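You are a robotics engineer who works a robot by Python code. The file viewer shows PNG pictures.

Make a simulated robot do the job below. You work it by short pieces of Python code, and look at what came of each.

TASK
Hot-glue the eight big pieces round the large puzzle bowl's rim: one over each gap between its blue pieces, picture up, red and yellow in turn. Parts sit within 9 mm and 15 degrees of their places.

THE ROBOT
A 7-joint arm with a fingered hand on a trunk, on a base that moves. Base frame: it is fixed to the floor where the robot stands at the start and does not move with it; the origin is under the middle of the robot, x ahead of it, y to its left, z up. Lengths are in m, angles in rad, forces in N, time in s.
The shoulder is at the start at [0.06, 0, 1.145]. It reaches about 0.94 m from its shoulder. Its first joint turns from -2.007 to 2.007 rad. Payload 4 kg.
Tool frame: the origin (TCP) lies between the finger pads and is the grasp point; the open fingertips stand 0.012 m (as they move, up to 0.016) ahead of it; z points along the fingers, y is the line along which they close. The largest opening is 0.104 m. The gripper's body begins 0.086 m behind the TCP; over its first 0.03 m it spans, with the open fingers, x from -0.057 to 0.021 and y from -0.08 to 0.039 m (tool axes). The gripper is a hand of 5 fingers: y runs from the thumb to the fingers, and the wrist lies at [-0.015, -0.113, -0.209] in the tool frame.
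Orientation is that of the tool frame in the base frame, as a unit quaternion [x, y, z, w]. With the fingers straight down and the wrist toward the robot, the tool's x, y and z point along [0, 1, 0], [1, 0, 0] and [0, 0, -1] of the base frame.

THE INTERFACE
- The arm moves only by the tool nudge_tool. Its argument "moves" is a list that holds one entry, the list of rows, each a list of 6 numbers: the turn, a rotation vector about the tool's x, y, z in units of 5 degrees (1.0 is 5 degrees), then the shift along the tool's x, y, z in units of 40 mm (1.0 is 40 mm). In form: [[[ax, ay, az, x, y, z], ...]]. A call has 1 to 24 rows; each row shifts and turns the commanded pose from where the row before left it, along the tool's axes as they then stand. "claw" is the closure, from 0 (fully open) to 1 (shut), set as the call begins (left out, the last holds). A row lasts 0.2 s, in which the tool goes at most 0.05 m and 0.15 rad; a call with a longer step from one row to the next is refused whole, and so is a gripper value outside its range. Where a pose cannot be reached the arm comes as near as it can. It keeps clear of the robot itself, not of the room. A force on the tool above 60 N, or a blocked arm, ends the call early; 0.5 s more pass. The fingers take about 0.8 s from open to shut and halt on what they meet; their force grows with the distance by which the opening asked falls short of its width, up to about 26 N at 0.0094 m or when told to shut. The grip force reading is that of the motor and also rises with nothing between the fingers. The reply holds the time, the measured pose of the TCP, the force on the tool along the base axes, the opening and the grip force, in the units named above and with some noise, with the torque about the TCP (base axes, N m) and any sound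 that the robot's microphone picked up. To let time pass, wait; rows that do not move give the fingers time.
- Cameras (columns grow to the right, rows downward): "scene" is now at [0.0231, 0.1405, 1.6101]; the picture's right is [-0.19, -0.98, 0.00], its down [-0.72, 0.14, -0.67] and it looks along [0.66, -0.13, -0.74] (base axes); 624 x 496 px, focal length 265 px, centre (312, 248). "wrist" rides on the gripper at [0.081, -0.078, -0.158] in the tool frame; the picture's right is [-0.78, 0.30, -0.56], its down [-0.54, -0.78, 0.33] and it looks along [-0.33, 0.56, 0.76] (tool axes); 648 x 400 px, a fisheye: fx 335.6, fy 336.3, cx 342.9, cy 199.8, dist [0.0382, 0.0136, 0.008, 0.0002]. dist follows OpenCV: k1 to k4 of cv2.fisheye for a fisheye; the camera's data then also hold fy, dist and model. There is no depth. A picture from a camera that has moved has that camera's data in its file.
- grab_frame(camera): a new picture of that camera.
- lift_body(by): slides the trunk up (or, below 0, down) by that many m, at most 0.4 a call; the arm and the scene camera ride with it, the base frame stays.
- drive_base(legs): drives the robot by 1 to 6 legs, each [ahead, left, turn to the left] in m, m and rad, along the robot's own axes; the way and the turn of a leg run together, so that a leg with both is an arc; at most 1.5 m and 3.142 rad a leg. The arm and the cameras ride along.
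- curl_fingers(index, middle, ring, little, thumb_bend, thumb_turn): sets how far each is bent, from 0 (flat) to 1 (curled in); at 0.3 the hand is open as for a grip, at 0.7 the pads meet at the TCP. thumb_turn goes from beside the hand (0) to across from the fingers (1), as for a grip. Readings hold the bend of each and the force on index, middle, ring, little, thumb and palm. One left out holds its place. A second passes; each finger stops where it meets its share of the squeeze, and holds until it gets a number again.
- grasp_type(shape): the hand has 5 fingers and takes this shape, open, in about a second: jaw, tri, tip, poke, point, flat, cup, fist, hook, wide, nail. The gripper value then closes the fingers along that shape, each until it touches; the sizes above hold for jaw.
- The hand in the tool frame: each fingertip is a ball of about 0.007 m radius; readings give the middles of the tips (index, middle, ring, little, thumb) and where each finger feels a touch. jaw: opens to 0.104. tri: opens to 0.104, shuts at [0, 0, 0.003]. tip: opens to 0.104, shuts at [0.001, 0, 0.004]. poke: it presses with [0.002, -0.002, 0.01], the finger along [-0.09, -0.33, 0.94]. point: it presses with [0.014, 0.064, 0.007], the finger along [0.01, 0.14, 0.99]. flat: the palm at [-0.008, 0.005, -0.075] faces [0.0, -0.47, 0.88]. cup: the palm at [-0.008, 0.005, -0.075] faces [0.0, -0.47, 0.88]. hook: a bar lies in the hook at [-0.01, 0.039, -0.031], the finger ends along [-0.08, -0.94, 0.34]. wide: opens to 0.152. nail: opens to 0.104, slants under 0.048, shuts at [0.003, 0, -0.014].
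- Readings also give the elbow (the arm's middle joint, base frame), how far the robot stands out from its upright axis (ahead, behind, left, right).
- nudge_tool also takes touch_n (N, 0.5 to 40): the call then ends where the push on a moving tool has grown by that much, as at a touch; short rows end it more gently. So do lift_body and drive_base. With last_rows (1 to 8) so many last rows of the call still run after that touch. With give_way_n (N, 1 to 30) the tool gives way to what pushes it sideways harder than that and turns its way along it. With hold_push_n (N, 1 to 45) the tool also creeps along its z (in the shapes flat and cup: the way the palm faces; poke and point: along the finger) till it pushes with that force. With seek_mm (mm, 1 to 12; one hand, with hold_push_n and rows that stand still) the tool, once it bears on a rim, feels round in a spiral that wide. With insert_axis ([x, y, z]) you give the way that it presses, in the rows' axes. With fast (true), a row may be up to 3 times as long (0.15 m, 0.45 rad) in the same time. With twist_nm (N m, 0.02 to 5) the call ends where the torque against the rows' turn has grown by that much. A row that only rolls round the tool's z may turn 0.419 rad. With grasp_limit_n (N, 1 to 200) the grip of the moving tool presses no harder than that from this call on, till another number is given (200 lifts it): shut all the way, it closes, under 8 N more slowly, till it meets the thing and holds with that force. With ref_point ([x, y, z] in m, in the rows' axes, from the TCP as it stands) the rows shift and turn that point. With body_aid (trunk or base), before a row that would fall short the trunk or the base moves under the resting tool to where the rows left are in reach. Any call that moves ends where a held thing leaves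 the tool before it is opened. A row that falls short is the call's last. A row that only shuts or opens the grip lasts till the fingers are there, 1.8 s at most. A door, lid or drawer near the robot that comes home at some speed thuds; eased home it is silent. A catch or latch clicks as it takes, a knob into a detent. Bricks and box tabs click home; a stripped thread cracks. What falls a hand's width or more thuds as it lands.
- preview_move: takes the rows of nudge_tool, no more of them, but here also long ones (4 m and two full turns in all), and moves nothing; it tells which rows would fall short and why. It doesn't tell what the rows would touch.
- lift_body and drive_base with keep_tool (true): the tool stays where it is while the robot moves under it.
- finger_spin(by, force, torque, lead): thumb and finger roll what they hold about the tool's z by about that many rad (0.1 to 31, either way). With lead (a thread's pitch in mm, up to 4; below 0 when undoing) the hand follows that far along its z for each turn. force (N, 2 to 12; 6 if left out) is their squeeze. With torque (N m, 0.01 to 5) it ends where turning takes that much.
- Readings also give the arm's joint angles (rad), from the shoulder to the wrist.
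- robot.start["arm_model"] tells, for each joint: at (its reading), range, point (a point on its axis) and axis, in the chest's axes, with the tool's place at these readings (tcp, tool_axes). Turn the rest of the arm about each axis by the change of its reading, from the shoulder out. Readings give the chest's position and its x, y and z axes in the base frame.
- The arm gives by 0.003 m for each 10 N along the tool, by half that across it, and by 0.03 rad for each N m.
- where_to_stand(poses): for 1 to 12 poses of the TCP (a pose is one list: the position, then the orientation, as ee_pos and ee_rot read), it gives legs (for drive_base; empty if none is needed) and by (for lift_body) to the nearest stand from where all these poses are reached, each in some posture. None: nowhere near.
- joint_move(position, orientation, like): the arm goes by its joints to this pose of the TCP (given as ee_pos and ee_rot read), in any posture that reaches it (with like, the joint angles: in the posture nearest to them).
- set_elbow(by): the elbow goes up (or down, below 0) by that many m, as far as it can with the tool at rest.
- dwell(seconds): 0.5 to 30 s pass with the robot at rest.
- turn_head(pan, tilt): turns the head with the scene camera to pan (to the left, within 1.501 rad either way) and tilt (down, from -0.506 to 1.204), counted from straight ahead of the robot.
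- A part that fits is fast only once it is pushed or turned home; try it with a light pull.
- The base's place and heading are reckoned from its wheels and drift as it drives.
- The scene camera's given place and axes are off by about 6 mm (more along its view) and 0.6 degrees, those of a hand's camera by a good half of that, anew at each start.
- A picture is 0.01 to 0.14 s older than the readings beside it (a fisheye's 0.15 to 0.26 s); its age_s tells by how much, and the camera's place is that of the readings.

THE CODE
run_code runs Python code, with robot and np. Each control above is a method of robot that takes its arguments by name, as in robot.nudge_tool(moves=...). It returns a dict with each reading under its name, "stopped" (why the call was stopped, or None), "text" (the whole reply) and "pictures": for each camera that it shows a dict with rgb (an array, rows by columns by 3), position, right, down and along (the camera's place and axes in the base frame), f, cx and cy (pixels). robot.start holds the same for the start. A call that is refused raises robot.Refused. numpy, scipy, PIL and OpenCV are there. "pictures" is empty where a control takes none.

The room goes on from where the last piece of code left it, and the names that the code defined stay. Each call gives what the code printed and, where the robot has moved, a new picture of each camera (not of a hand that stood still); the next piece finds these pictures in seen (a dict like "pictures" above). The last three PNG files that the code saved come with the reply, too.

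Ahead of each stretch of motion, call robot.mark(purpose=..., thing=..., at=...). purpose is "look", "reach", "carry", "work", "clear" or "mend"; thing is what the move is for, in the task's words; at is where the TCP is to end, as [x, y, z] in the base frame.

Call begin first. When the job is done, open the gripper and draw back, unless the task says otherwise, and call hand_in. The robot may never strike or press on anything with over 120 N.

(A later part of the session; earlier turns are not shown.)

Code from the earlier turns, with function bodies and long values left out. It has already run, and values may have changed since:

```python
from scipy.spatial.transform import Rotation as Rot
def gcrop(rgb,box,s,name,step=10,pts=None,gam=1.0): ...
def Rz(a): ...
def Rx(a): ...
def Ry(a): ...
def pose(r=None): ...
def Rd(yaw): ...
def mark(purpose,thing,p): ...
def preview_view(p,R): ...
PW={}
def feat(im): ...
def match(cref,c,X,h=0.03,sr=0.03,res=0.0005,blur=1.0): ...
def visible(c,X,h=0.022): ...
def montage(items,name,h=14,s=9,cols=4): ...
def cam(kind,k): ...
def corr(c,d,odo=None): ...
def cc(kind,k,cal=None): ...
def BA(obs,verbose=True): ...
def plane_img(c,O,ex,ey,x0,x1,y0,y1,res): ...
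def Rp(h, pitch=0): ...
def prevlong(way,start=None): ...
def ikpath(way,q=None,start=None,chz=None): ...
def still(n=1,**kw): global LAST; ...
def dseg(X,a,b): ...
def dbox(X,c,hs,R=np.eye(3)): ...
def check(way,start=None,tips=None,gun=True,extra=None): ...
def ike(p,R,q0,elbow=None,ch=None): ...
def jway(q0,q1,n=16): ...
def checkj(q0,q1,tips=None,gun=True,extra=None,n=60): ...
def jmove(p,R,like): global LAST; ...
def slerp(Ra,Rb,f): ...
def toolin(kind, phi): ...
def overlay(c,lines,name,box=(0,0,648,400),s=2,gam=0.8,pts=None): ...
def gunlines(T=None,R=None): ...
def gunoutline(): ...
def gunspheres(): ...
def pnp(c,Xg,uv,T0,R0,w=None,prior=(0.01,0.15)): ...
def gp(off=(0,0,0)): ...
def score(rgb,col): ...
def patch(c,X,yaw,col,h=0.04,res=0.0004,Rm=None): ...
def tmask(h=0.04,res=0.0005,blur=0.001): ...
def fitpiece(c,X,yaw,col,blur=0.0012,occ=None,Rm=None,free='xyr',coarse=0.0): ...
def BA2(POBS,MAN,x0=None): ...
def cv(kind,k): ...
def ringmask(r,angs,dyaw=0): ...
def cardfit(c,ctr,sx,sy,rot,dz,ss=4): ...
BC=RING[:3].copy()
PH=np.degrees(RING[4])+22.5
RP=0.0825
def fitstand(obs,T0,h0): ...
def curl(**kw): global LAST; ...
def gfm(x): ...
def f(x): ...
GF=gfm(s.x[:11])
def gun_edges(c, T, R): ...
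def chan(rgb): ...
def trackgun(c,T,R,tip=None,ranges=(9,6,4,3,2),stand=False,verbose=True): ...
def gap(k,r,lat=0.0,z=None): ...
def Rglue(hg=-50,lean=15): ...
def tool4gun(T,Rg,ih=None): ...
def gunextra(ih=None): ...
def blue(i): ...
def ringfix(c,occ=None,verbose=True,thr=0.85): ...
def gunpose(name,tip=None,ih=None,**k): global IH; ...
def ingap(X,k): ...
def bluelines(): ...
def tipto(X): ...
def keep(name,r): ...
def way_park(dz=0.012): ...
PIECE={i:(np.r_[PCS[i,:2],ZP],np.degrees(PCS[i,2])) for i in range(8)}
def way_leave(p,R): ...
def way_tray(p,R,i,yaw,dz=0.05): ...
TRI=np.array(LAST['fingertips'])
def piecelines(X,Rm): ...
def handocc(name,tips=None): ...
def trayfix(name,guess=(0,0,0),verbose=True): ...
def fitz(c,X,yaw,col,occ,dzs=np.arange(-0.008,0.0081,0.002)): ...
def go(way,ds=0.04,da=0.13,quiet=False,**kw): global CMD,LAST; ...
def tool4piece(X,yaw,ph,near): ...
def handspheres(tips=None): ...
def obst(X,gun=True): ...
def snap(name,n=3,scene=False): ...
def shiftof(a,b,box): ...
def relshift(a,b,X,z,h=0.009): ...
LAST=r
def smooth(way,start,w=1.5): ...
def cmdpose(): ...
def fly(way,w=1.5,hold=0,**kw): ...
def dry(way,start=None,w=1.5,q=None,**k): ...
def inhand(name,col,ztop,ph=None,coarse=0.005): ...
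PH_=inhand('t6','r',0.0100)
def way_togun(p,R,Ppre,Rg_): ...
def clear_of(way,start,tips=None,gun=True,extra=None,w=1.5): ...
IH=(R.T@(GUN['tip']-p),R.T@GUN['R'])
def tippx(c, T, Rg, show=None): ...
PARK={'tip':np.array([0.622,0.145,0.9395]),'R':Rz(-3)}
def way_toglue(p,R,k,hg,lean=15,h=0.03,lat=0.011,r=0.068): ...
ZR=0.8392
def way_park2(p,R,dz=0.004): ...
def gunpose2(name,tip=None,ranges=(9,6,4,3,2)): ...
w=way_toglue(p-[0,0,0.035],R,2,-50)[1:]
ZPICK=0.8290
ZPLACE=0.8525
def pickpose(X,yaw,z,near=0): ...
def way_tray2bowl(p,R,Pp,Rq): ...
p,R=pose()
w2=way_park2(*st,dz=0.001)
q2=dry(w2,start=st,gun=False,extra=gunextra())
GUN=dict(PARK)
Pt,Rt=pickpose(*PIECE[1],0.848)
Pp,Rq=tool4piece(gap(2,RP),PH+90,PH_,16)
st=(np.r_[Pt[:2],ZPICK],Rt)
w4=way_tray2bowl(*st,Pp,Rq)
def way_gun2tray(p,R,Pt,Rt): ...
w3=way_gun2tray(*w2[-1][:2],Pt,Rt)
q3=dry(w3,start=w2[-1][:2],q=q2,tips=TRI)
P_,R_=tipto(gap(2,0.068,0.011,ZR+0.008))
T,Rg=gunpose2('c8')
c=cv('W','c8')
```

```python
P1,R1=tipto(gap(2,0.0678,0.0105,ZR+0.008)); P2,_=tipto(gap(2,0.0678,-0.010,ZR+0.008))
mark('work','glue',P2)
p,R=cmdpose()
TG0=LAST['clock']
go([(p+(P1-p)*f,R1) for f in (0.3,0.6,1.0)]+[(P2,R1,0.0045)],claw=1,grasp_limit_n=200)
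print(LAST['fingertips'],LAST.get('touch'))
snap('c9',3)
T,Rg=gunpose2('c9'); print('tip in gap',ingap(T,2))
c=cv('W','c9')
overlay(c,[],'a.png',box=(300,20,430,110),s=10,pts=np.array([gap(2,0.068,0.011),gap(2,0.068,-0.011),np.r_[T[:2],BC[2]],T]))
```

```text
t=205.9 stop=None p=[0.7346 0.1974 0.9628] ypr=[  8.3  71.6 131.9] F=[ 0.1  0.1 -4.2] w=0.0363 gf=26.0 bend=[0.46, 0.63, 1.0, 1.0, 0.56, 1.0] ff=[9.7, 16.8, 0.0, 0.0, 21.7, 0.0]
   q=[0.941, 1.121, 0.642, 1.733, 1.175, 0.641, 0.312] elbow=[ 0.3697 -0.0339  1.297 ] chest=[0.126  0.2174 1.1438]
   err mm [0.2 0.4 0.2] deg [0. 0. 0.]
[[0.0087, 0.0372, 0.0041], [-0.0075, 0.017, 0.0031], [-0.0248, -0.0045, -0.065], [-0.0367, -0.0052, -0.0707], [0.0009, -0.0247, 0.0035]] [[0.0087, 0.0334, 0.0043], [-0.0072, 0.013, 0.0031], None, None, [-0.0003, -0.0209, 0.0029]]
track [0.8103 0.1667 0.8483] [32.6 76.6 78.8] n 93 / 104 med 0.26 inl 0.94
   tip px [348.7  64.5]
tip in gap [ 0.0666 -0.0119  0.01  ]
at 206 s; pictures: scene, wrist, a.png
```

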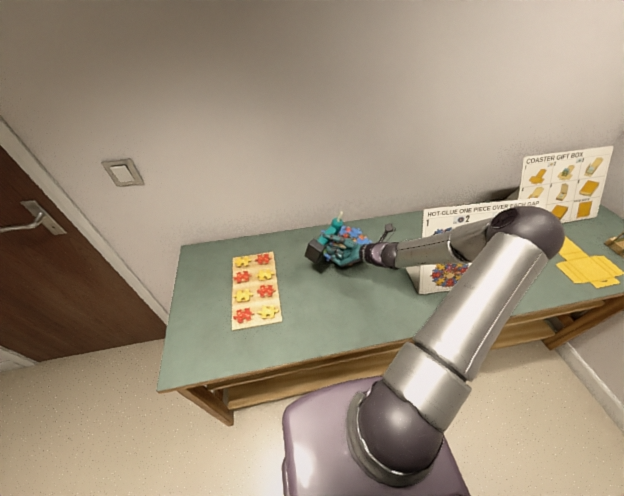

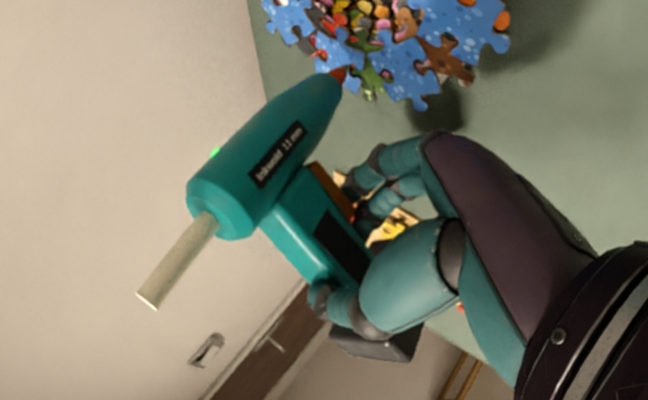

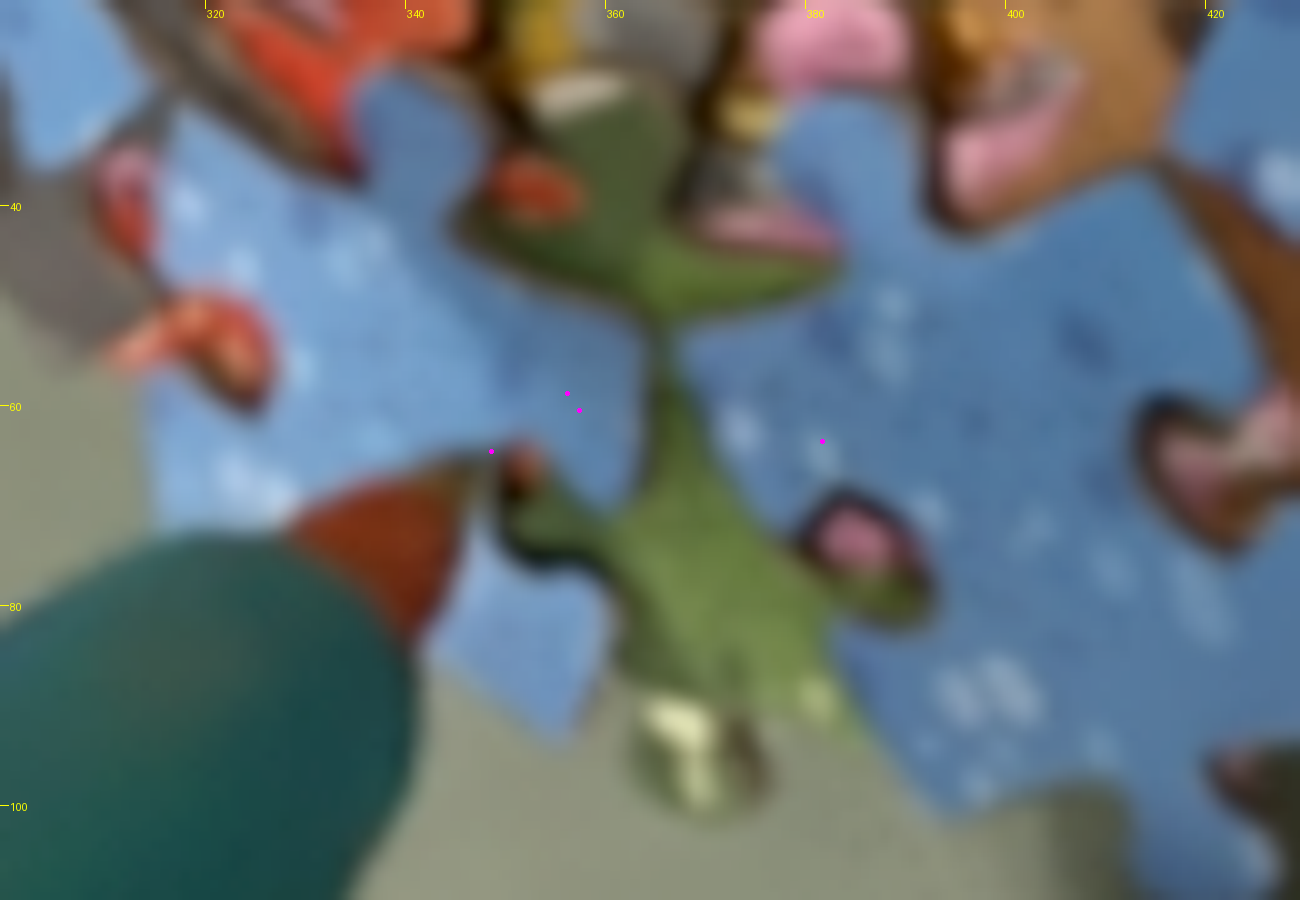

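```python
curl(index=0.8)
snap('c10',3)
T,Rg=gunpose2('c10'); print('tip in gap',ingap(T,2))
c=cv('W','c10')
overlay(c,[],'a.png',box=(300,20,430,110),s=10,pts=np.array([gap(2,0.068,0.011),gap(2,0.068,-0.011),np.r_[T[:2],BC[2]],T]))
```

```text
t=206.8 stop=None p=[0.7346 0.1974 0.9628] ypr=[  7.7  71.6 131.5] F=[-0.8  0.2 -4.1] w=0.0497 gf=23.4 bend=[0.44, 0.62, 1.0, 1.0, 0.56, 1.0] ff=[8.3, 17.0, 0.1, 0.1, 21.5, 0.0]
   q=[0.942, 1.121, 0.642, 1.733, 1.175, 0.641, 0.312] elbow=[ 0.3697 -0.0339  1.297 ] chest=[0.126  0.2174 1.1438]
   tips [[0.0067, 0.0405, 0.0047], [-0.0103, 0.0178, 0.0038], [-0.0248, -0.0045, -0.065], [-0.0367, -0.0052, -0.0707], [0.0011, -0.0238, 0.0029]] touch [[0.0085, 0.0359, 0.0049], [-0.0078, 0.014, 0.0029], None, None, [-0.0001, -0.02, 0.0034]]
track [0.8082 0.1723 0.845 ] [42.9 76.6 87.5] n 95 / 104 med 0.27 inl 0.96
   tip px [353.2  68.5]
tip in gap [ 0.0725 -0.0115  0.0068]
at 207 s; pictures: scene, wrist, a.png
```

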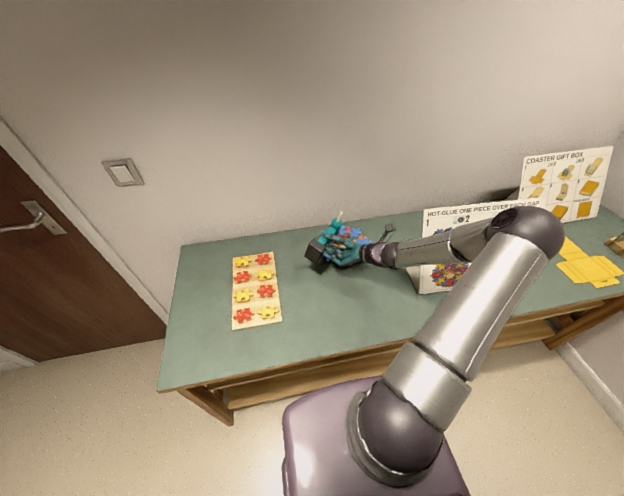

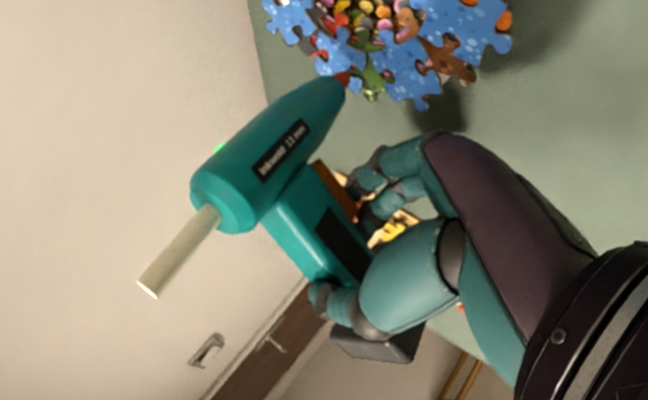

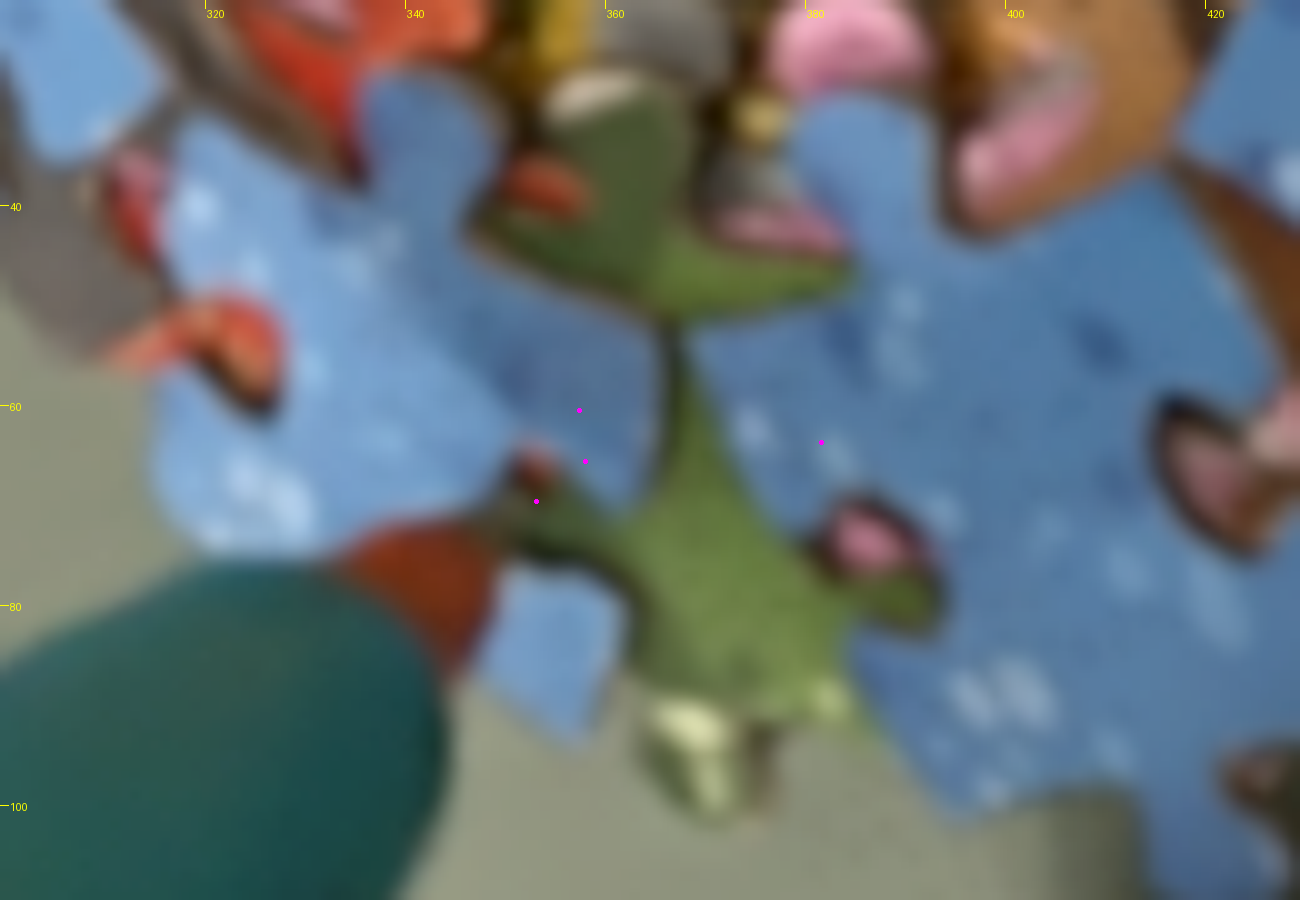

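```python
curl(index=0.8,middle=0.8,thumb_bend=0.8)
snap('c11',3)
T,Rg=gunpose2('c11'); print('tip in gap',ingap(T,2))
print(((np.array(LAST['fingertips'])-IH[0])@IH[1]).round(4))
c=cv('W','c11')
overlay(c,[],'a.png',box=(300,20,430,110),s=10,pts=np.array([gap(2,0.068,0.011),gap(2,0.068,-0.011),np.r_[T[:2],BC[2]],T]))
```

```text
t=207.7 stop=None p=[0.7346 0.1974 0.9628] ypr=[  8.1  71.7 131.7] F=[-0.6 -0.2 -4. ] w=0.0507 gf=12.3 bend=[0.47, 0.64, 1.0, 1.0, 0.68, 1.0] ff=[7.2, 7.0, 0.0, 0.0, 10.4, 0.0]
   q=[0.942, 1.121, 0.642, 1.733, 1.175, 0.641, 0.311] elbow=[ 0.3697 -0.0339  1.297 ] chest=[0.126  0.2174 1.1438]
   tips [[0.0072, 0.0377, 0.005], [-0.0127, 0.0147, 0.0025], [-0.0248, -0.0045, -0.065], [-0.0367, -0.0052, -0.0707], [-0.0024, -0.0276, 0.0059]] touch [[0.0069, 0.0313, 0.0055], [-0.0106, 0.0113, 0.0045], None, None, [-0.0032, -0.0237, 0.0051]]
track [0.8113 0.1636 0.8559] [ 7.4 79.  45.8] n 87 / 104 med 0.25 inl 0.97
   tip px [341.5  65.2]
tip in gap [ 0.0633 -0.012   0.0177]
[[-0.0828  0.0032 -0.0556]
 [-0.1035 -0.0031 -0.0771]
 [-0.1153 -0.0729 -0.0849]
 [-0.1144 -0.0796 -0.0963]
 [-0.1467 -0.003  -0.0709]]
at 208 s; pictures: scene, wrist, a.png
```

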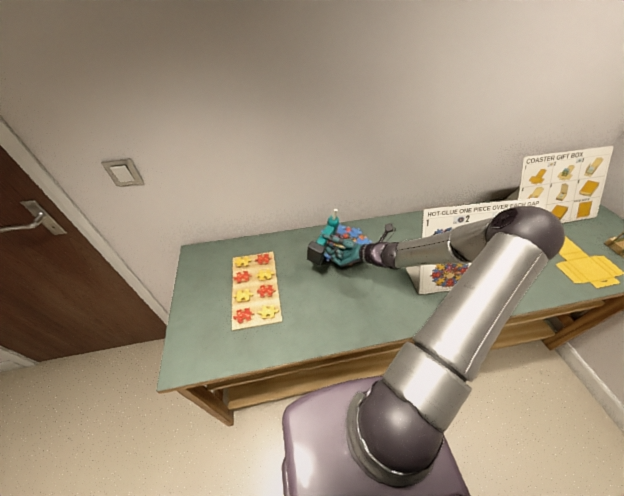

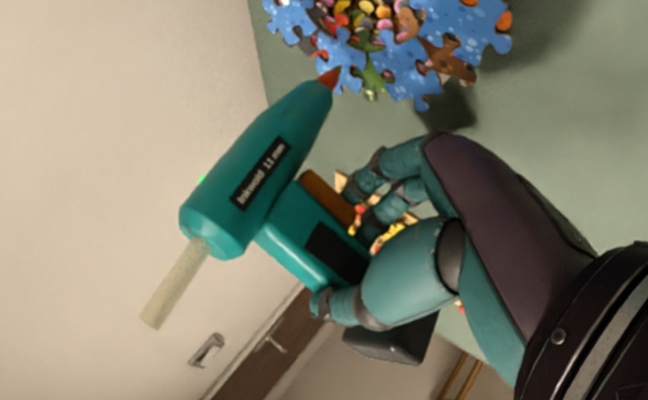

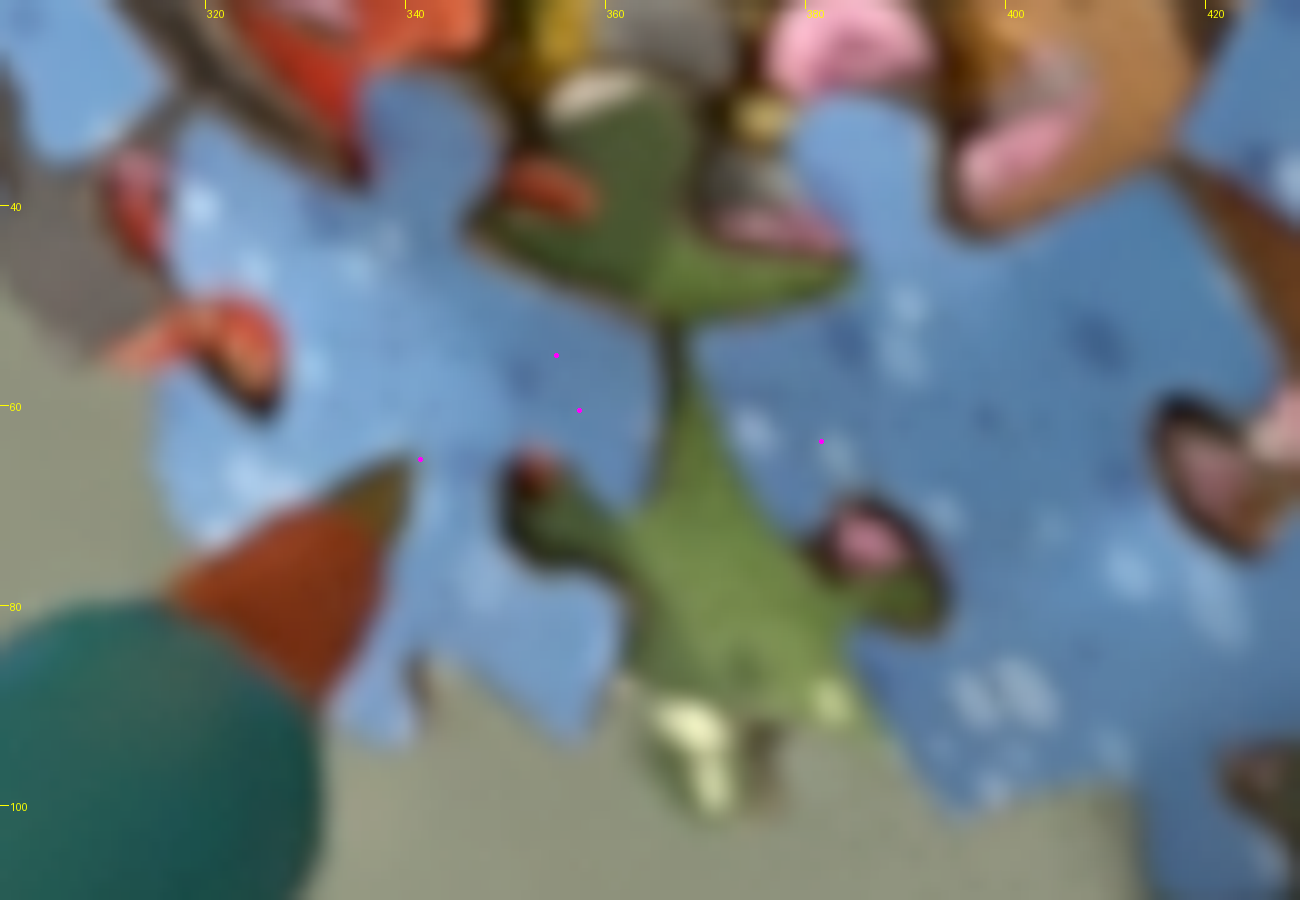

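```python
P1,R1=tipto(gap(2,0.0678,-0.0105,ZR+0.012))
mark('work','glue gun',P1)
fly([(P1,R1,0.003)],claw=1,grasp_limit_n=12)
def gl(name,k,tip=None,box=(300,20,430,110)):
    print(LAST['fingertips'],LAST.get('touch'))
    snap(name,3)
    T,Rg=gunpose2(name,tip); print('tip in gap',ingap(T,k))
    print('fingers on gun',((np.array(LAST['fingertips'])-IH[0])@IH[1]).round(4)[[0,1,4]].tolist())
    overlay(cv('W',name),[],'a.png',box=box,s=10,pts=np.array([gap(k,0.068,0.011),gap(k,0.068,-0.011),np.r_[T[:2],BC[2]],T]))
    return T,Rg
T,Rg=gl('c12',2)
```

```text
t=209.1 stop=None p=[0.7323 0.2006 0.9587] ypr=[  8.1  71.3 131.7] F=[-0.4  0.3 -3.5] w=0.0465 gf=12.0 bend=[0.54, 0.64, 1.0, 1.0, 0.45, 1.0] ff=[1.9, 10.9, 0.1, 0.0, 6.5, 0.0]
   q=[0.948, 1.129, 0.648, 1.745, 1.183, 0.63, 0.29] elbow=[ 0.3638 -0.0376  1.2918] chest=[0.126  0.2174 1.1438]
   err mm [ 0.2 -0.2  0. ] deg [ 0.04 -0.34 -0.04]
   rows 4  took 1.4
[[0.009, 0.0288, 0.0036], [-0.0083, 0.0133, 0.0042], [-0.0246, -0.0044, -0.0649], [-0.0365, -0.005, -0.0701], [-0.0001, -0.0385, 0.0038]] [[0.0059, 0.0253, 0.0069], [-0.0081, 0.0095, 0.0066], None, None, [0.0019, -0.0338, 0.0051]]
track [0.8055 0.1455 0.866 ] [-49.7  73.6 -44.1] n 19 / 104 med 0.85 inl 0.58
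   tip px [334.   51.9]
tip in gap [ 0.0476 -0.0014  0.0278]
fingers on gun [[-0.0875, 0.0317, -0.0436], [-0.1032, 0.0367, -0.0599], [-0.1523, 0.0185, -0.0587]]
at 209 s; pictures: scene, wrist, a.png
```

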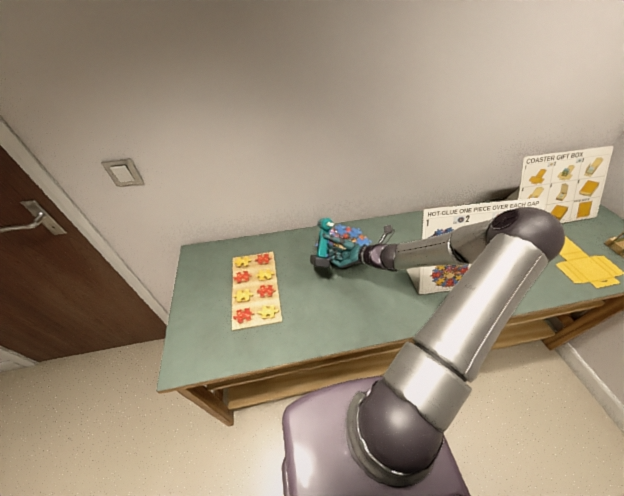

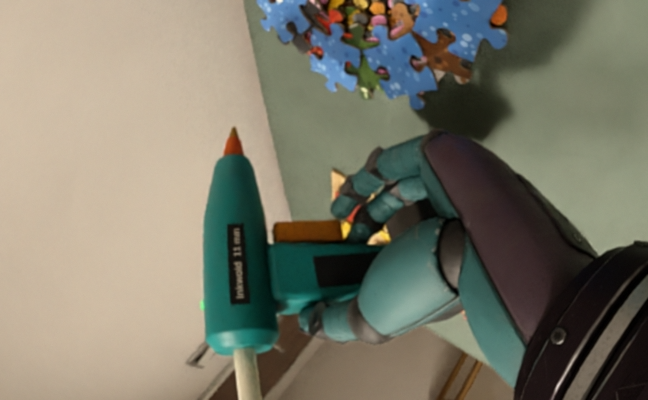

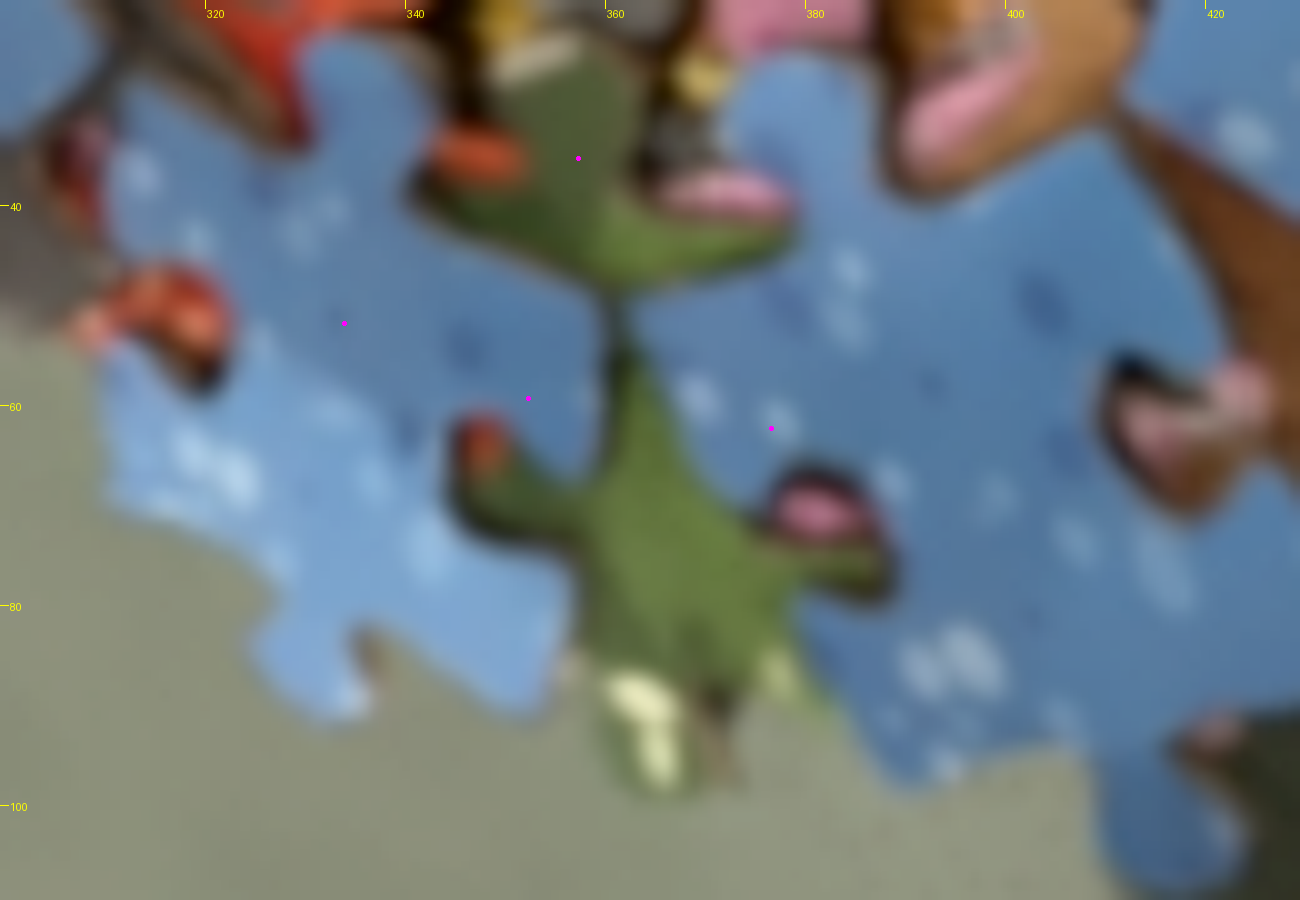

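```python
c=cv('W','c12')
gcrop(c['rgb'],(180,110,460,400),4,'a.png',step=10,gam=0.7)
print(LAST['text'])
```

```text
clock: 209.1
ee_pos: [0.7593, 0.0008, 0.9587]
ee_rot: [-0.601, 0.179, -0.398, 0.669]
contact_force: [-0.3, 0.4, -3.5]
ft_torque: [-0.07, -0.05, -0.05]
grip_width: 0.0465
grasp_force: 12.0
shape: tri
bend: [0.54, 0.64, 1.0, 1.0, 0.45, 1.0]
finger forces: [1.9, 10.9, 0.1, 0.0, 6.5, 0.0]
fingertips: [[0.009, 0.0288, 0.0036], [-0.0083, 0.0133, 0.0042], [-0.0246, -0.0044, -0.0649], [-0.0365, -0.005, -0.0701], [-0.0001, -0.0385, 0.0038]]
touch: [[0.0059, 0.0253, 0.0069], [-0.0081, 0.0095, 0.0066], -, -, [0.0019, -0.0338, 0.0051]]
joint angles: [0.948, 1.129, 0.648, 1.745, 1.183, 0.63, 0.29]
elbow: [0.3411, -0.132, 1.2918]
joints allow a turn about the tool's z of: [2.443, -0.175]
trunk travel left (down, up): [-0.727, 0.263]
robot x, y, heading: [0.1764, 0.1813, -0.272]
stands out: [0.637, 0.276, 0.276, 0.335]
chest position: [0.1788, 0.1766, 1.1438]
chest axes: [[0.964, -0.2659, -0.0017], [0.2659, 0.964, 0.0004], [0.0016, -0.0009, 1.0]]
head pan, tilt: [-0.194, 0.829]
at 209 s; pictures: a.png
```

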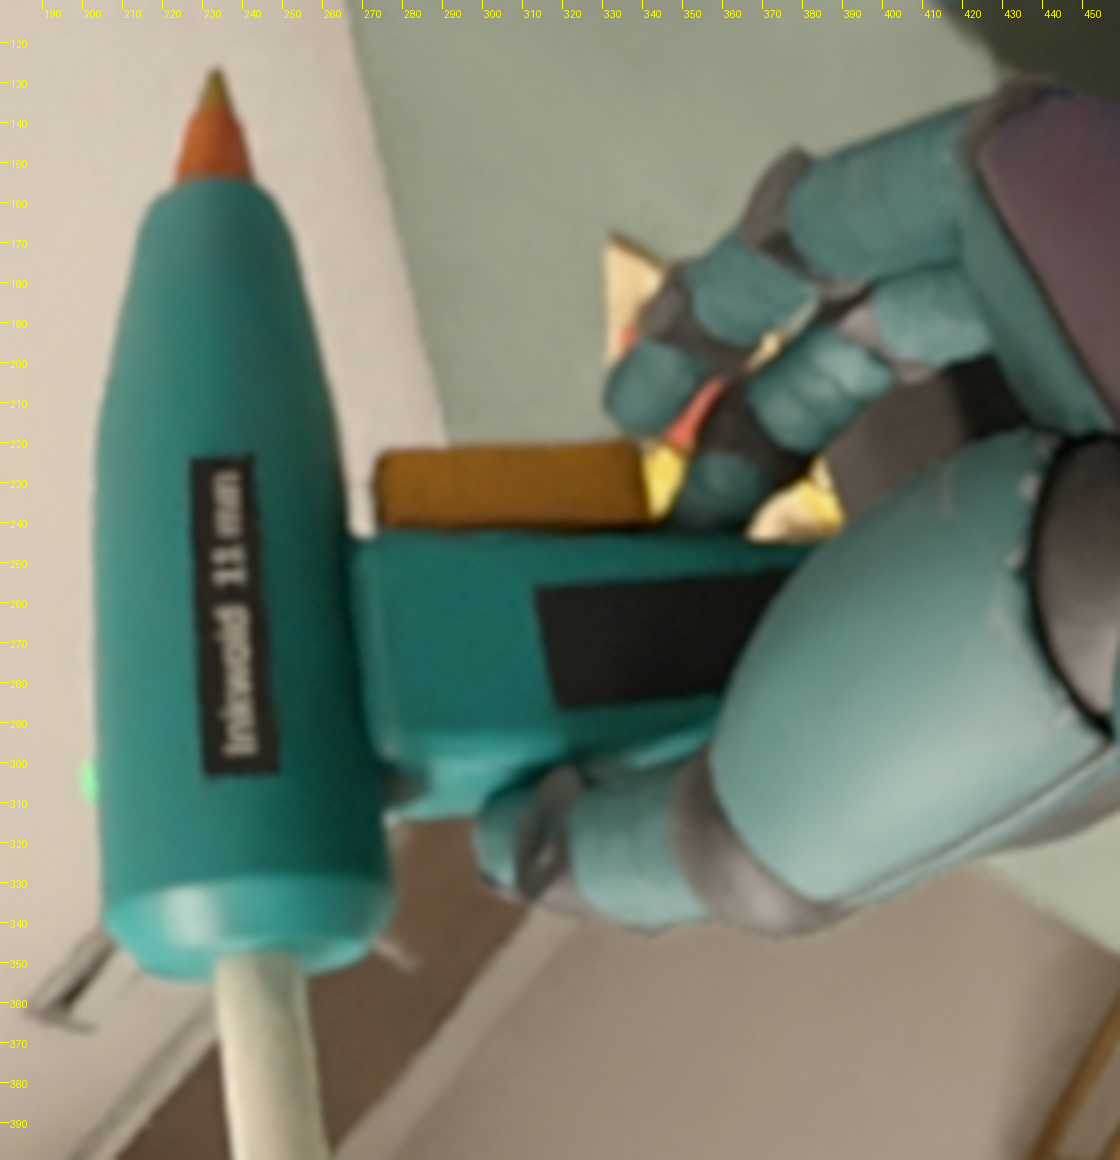

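```python
f_={'tip':(233.3,126),'lFu':(227,224),'lFl':(242.5,222.5),'lBu':(230,303),'lBl':(249,302),'pFT':(313,256),'pBT':(318.5,286),'tFB':(339,220),'tFT':(273.5,223)}
T11,Rg11=gunpose2('c11') if False else (None,None)
p11,R11=PW['c11']
T0_=np.array([0.8113,0.1636,0.8559]);R0_=Rot.from_euler('ZYX',[7.4,79,45.8],degrees=True).as_matrix()
Rs_=R0_@Ry(-35); T0_=T0_+R0_@[-0.1245,0,-0.07]-Rs_@[-0.1245,0,-0.07]
T,Rg,res=pnp(c,[GF[k] for k in f_],list(f_.values()),T0_,Rs_,prior=(0.03,0.6)); print(res.round(1))
p,R=PW['c12']; IH=(R.T@(T-p),R.T@Rg)
T,Rg=gunpose('c12',tip=f_['tip'],ranges=(4,3,2))
print(IH); print('fingers on gun',((np.array(LAST['fingertips'])-IH[0])@IH[1]).round(4).tolist())
print('touch on gun',((np.array([LAST['touch'][i] for i in (0,1,4)])-IH[0])@IH[1]).round(4).tolist())
print('gravity in gun',Rg.T@[0,0,-1])
overlay(c,gunlines(T,Rg),'a.png')
Pn,Rn=tool4gun(PARK['tip'],PARK['R']); print(Pn,Rn)
st=pose()
w=[(st[0]+[-0.02,0,0.02],st[1],0.02),((st[0]+Pn)/2+[0,0,0.07],slerp(st[1],Rn,0.5),0.03,0.1),(Pn+[0,0,0.03],Rn,0.03,0.1),(Pn,Rn,0.01)]
dry(w,gun=False,extra=gunextra()); clear_of(w,st,gun=False); print(prevlong(w))
```

```text
[[ 0.3 -0.1]
 [-0.  -0.1]
 [ 0.2  1. ]
 [ 0.6 -0.2]
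 [-0.7 -0.4]
 [ 0.5  0.6]
 [ 0.4 -0.2]
 [ 0.4 -0.1]
 [-1.8 -0.5]]
track [0.8543 0.1948 0.9255] [ 1.3 42.9 15.3] n 87 / 104 med 0.27 inl 0.91
(array([0.0912, 0.0699, 0.0524]), array([[ 0.4123, -0.3717,  0.8318],
       [ 0.8758, -0.0898, -0.4743],
       [ 0.251 ,  0.924 ,  0.2885]]))
fingers on gun [[-0.0822, -0.0108, -0.063], [-0.1027, -0.0024, -0.0698], [-0.1423, -0.0586, -0.0949], [-0.149, -0.0589, -0.106], [-0.1448, -0.0012, -0.0386]]
touch on gun [[-0.0857, -0.0063, -0.0629], [-0.1054, 0.0001, -0.0672], [-0.1395, -0.0011, -0.0387]]
gravity in gun [ 0.6812 -0.1927 -0.7063]
[0.5097 0.1427 0.8817] [[ 0.3923  0.8699  0.299 ]
 [-0.3928 -0.1355  0.9096]
 [ 0.8318 -0.4743  0.2885]]
rows 15 {'table': (-0.004, 31, 14)} ik err 0.0002 max dq/s [0.5 0.3 0.2 0.3 0.4 0.3 0.9] q end [ 1.58  1.54  0.51  1.91  0.92  0.93 -0.9 ] elbow [ 0.18 -0.13  1.15]
   table [97, 108, 112, 111, 110, 108, 97, 79, 62, 45, 29, 18, 8, 0, -4]
   tray [206, 213, 221, 229, 236, 243, 243, 239, 237, 235, 236, 234, 231, 229, 228]
   wall [243, 256, 274, 295, 315, 336, 358, 380, 402, 424, 443, 450, 450, 450, 450]
   card [95, 97, 102, 110, 124, 139, 153, 165, 177, 178, 177, 175, 173, 171, 170]
   bowl [58, 72, 83, 92, 104, 116, 124, 130, 140, 152, 165, 167, 165, 163, 162]
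every row is in reach
at 209 s; pictures: scene, wrist, a.png
```

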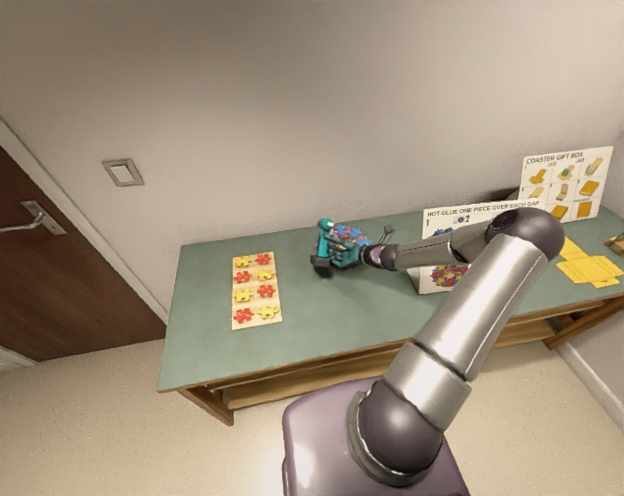

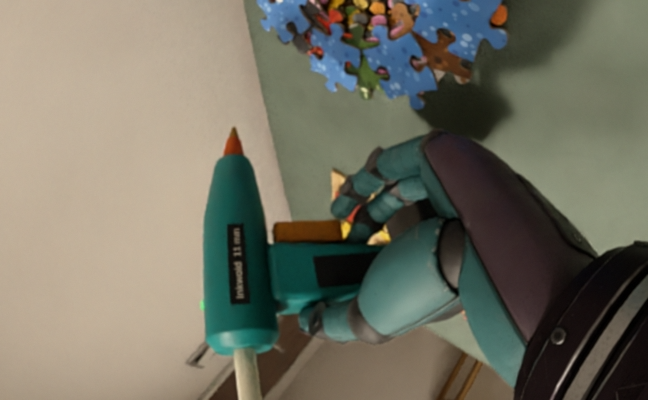

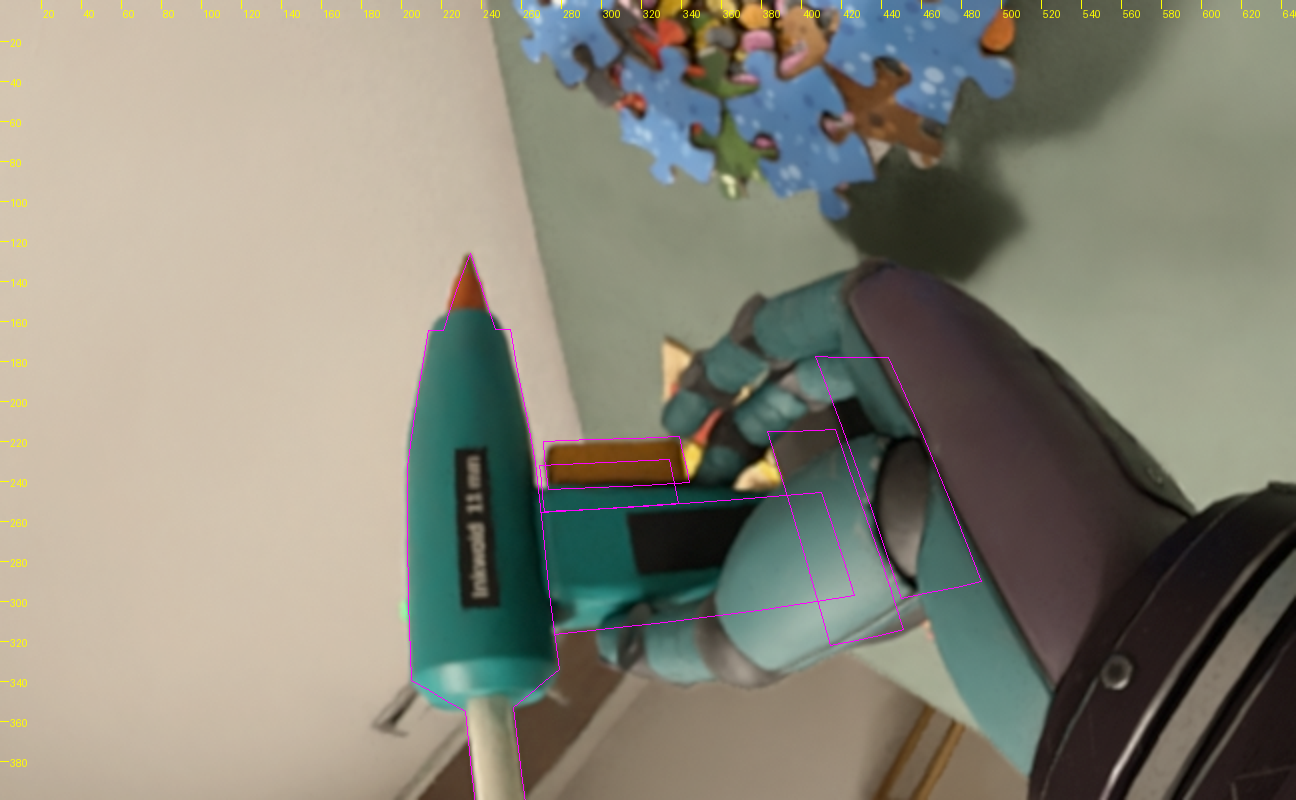

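```python
Rpk=Rz(-3)@Rx(-10)
Th=np.array([0.5015,0.151,0.8695+0.04])-Rpk@[-0.1245,0,-0.07]
Pn,Rn=tool4gun(Th,Rpk); print(Pn,Rn)
st=pose()
w=[(st[0]+[-0.015,0,0.015],st[1],0.012),((st[0]+Pn)/2+[0,0,0.035],slerp(st[1],Rn,0.5),0.028,0.09),(Pn,Rn,0.025,0.09)]
dry(w,gun=False,extra=gunextra()); clear_of(w,st,gun=False);clear_of(w,st,gun=False,extra=gunextra())
mark('mend','glue gun',Pn)
fly(w,claw=1,grasp_limit_n=20)
print(LAST['fingertips'],LAST.get('touch'))
snap('c13',3,scene=True)
T,Rg=gunpose('c13',ranges=(9,6,4,3,2))
print('fingers on gun',((np.array(LAST['fingertips'])-IH[0])@IH[1]).round(4).tolist())
overlay(cv('W','c13'),gunlines(T,Rg),'a.png')
```

```text
[0.5137 0.1444 0.9229] [[ 0.4002  0.8656  0.3009]
 [-0.2429 -0.2164  0.9456]
 [ 0.8837 -0.4515  0.1237]]
rows 13 {} ik err 0.0002 max dq/s [0.4 0.2 0.2 0.3 0.3 0.2 0.8] q end [ 1.62  1.36  0.6   2.06  0.97  0.78 -0.96] elbow [ 0.17 -0.12  1.22]
   table [95, 103, 106, 105, 103, 101, 99, 91, 80, 70, 60, 52, 49]
   tray [205, 209, 215, 220, 225, 231, 235, 237, 236, 236, 237, 239, 241]
   wall [242, 249, 263, 280, 299, 317, 336, 356, 377, 398, 419, 438, 446]
   card [95, 96, 98, 104, 113, 126, 142, 157, 172, 179, 178, 179, 180]
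   bowl [55, 65, 73, 79, 88, 98, 109, 119, 128, 140, 153, 166, 171]
   table [79, 86, 89, 88, 87, 87, 86, 80, 69, 59, 50, 42, 39]
   tray [148, 152, 158, 164, 172, 179, 187, 192, 197, 201, 207, 214, 216]
   wall [145, 153, 166, 184, 203, 222, 243, 265, 289, 314, 338, 361, 371]
   card [95, 96, 98, 104, 113, 126, 142, 157, 172, 179, 178, 179, 180]
   bowl [54, 63, 69, 72, 77, 83, 91, 98, 106, 117, 130, 143, 148]
t=212.9 stop=None p=[0.5135 0.1442 0.924 ] ypr=[-13.8  27.2  98.1] F=[-1.1  0.1 -3.4] w=0.0297 gf=19.2 bend=[0.6, 0.65, 1.0, 1.0, 0.51, 1.0] ff=[8.5, 26.6, 0.1, 0.1, 19.2, 0.0]
   q=[1.607, 1.358, 0.59, 2.056, 0.979, 0.794, -0.96] elbow=[ 0.1668 -0.124   1.2222] chest=[0.1251 0.2181 1.1502]
   err mm [-0.1 -0.2  1.1] deg [0.22 0.28 0.15]
   rows 13  took 3.8
[[0.0098, 0.0208, 0.0031], [-0.0086, 0.01, 0.0074], [-0.0246, -0.0044, -0.0649], [-0.0365, -0.005, -0.0701], [0.0006, -0.0383, 0.0029]] [[0.007, 0.0213, 0.0107], [-0.0055, 0.0079, 0.0105], None, None, [0.0019, -0.0343, 0.0041]]
track [0.6303 0.1551 0.9723] [ 0.6  5.4 -0.8] n 84 / 104 med 0.27 inl 0.98
fingers on gun [[-0.0876, -0.0143, -0.0585], [-0.1019, -0.0031, -0.0705], [-0.1414, -0.0638, -0.0917], [-0.1473, -0.0655, -0.1032], [-0.1438, 0.0007, -0.0447]]
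at 213 s; pictures: scene, wrist, a.png
```

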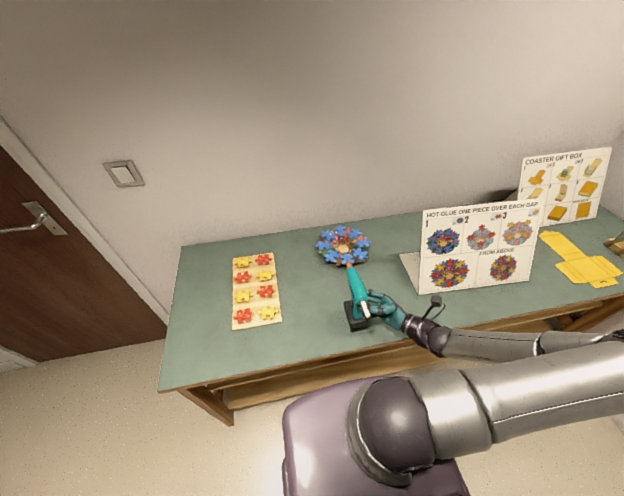

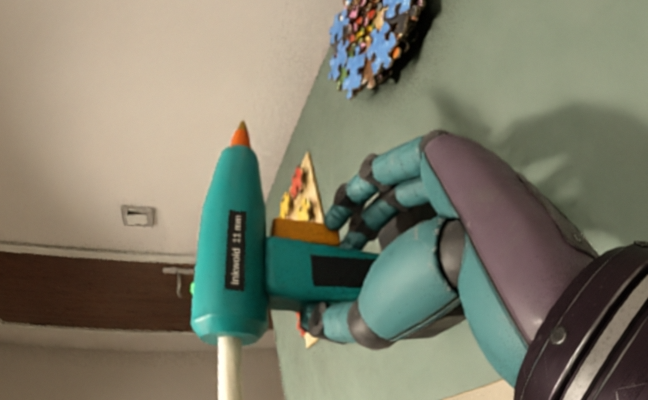

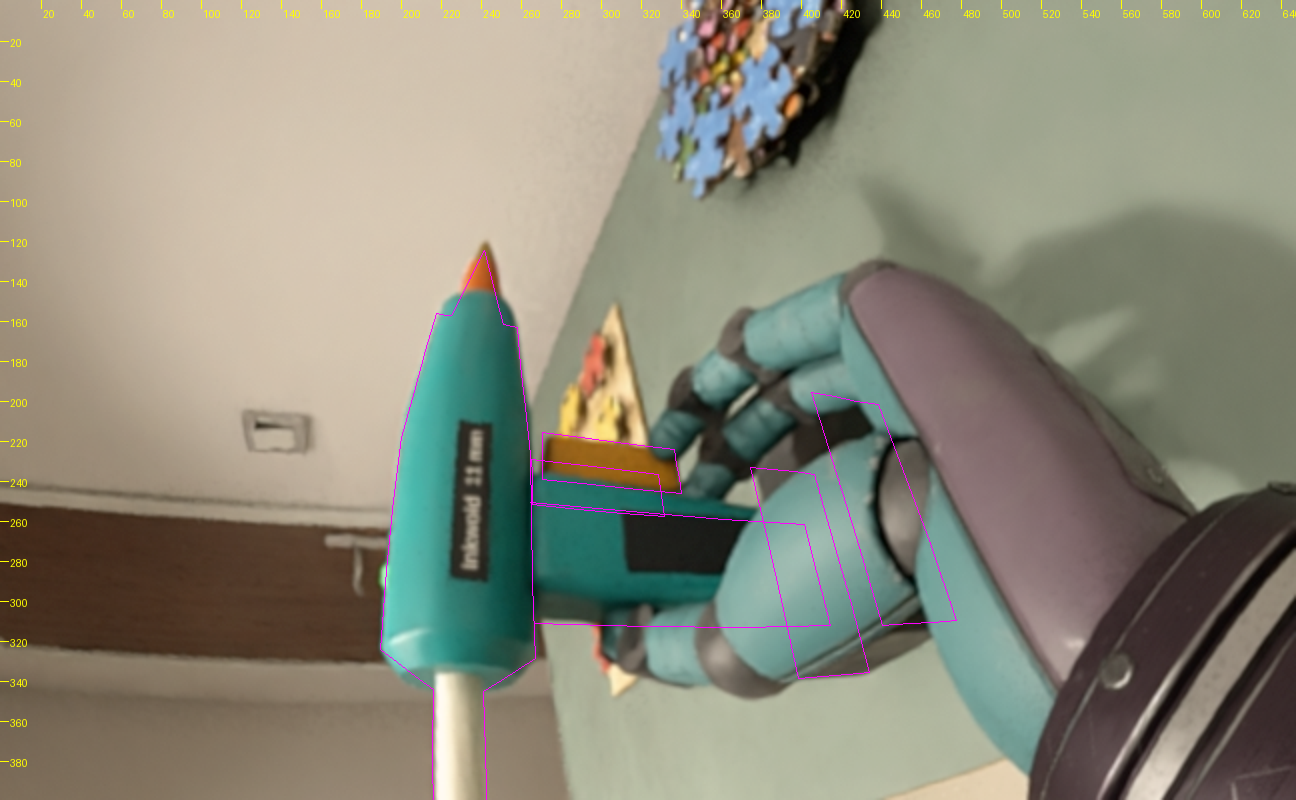

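```python
T,Rg=gunpose('c13',tip=(242,121),ranges=(4,3,2))
Rpk=Rz(-2)@Rx(-2)
Th=np.array([0.5015,0.151,0.8695])-Rpk@[-0.1245,0,-0.07]
Pn,Rn=tool4gun(Th,Rpk); print(Pn,Rn)
st=pose()
w=[(Pn+[0,0,0.012],Rn,0.006,0.025),(Pn+[0,0,-0.005],Rn,0.004)]
clear_of(w,st,gun=False)
X=Pn+np.array([[-0.058,0.028,-0.073],[-0.058,0.04,-0.08],[-0.055,0.02,-0.04],[-0.058,0,-0.11]])@Rn.T; print(X)
```

```text
track [0.6307 0.1518 0.9729] [-1.1  5.1 -0.7] n 84 / 104 med 0.26 inl 0.99
[0.5149 0.1407 0.8797] [[ 0.3221  0.8971  0.3023]
 [-0.2287 -0.2362  0.9444]
 [ 0.9187 -0.3733  0.1291]]
   table [47, 42, 36, 30, 24, 18, 14, 10, 6, 2, 1]
   tray [238, 237, 235, 234, 233, 231, 230, 229, 228, 228, 227]
   wall [452, 452, 452, 452, 452, 451, 451, 451, 451, 451, 451]
   card [179, 177, 175, 173, 171, 169, 167, 167, 166, 165, 165]
   bowl [175, 173, 171, 169, 167, 166, 165, 164, 163, 163, 163]
[[0.4993 0.0784 0.8065]
 [0.5079 0.0689 0.8011]
 [0.503  0.1107 0.8165]
 [0.4629 0.05   0.8122]]
at 213 s; pictures: none, as the robot has not moved
```

```python
Rpk=Rz(-2)@Rx(-6)
Th=np.array([0.5015,0.151,0.8712])-Rpk@[-0.1245,0,-0.07]
Pn,Rn=tool4gun(Th,Rpk)
w=[(Pn+[0,0,0.012],Rn,0.006,0.03),(Pn+[0,0,-0.006],Rn,0.004)]
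clear_of(w,st,gun=False)
mark('mend','glue gun',Pn)
go(w,da=0.03,touch_n=3.5)
print(LAST['fingertips'],LAST.get('touch'))
snap('c14',3,scene=True)
T,Rg=gunpose2('c14')
overlay(cv('W','c14'),gunlines(T,Rg),'a.png')
```

```text
table [48, 43, 38, 33, 28, 24, 20, 16, 12, 8, 7]
   tray [238, 237, 235, 234, 233, 232, 231, 230, 229, 228, 228]
   wall [452, 452, 452, 452, 452, 451, 451, 451, 451, 451, 451]
   card [179, 177, 175, 173, 172, 170, 169, 168, 167, 166, 166]
   bowl [175, 174, 172, 170, 168, 167, 166, 165, 164, 163, 163]
t=215.6 stop=stopped in row 10: the force on the tool changed by as much as was asked; the commanded pose now lies on the row's line, as far along as the tool got p=[0.5146 0.1429 0.8836] ypr=[-16.5  21.   93.7] F=[-0.1  0.5 -3. ] w=0.0289 gf=20.1 bend=[0.6, 0.66, 1.0, 1.0, 0.5, 1.0] ff=[7.7, 25.1, 0.0, 0.0, 19.4, 0.1]
   q=[1.632, 1.489, 0.576, 1.983, 0.948, 0.766, -1.129] elbow=[ 0.1616 -0.1302  1.1761] chest=[0.125  0.2181 1.1501]
   err mm [-0.3  1.5  7.6] deg [-0.09  0.05 -0.18]
[[0.0081, 0.0202, 0.0035], [-0.0086, 0.01, 0.0074], [-0.0246, -0.0044, -0.0649], [-0.0365, -0.005, -0.0701], [0.0011, -0.039, 0.0027]] [[0.0066, 0.0201, 0.0097], [-0.0066, 0.0067, 0.0087], None, None, [0.0019, -0.0352, 0.0043]]
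track [0.6266 0.1534 0.9431] [-3.1  0.3 -5.2] n 90 / 104 med 0.26 inl 0.97
   tip px [243.5 119.2]
at 216 s; pictures: scene, wrist, a.png
```

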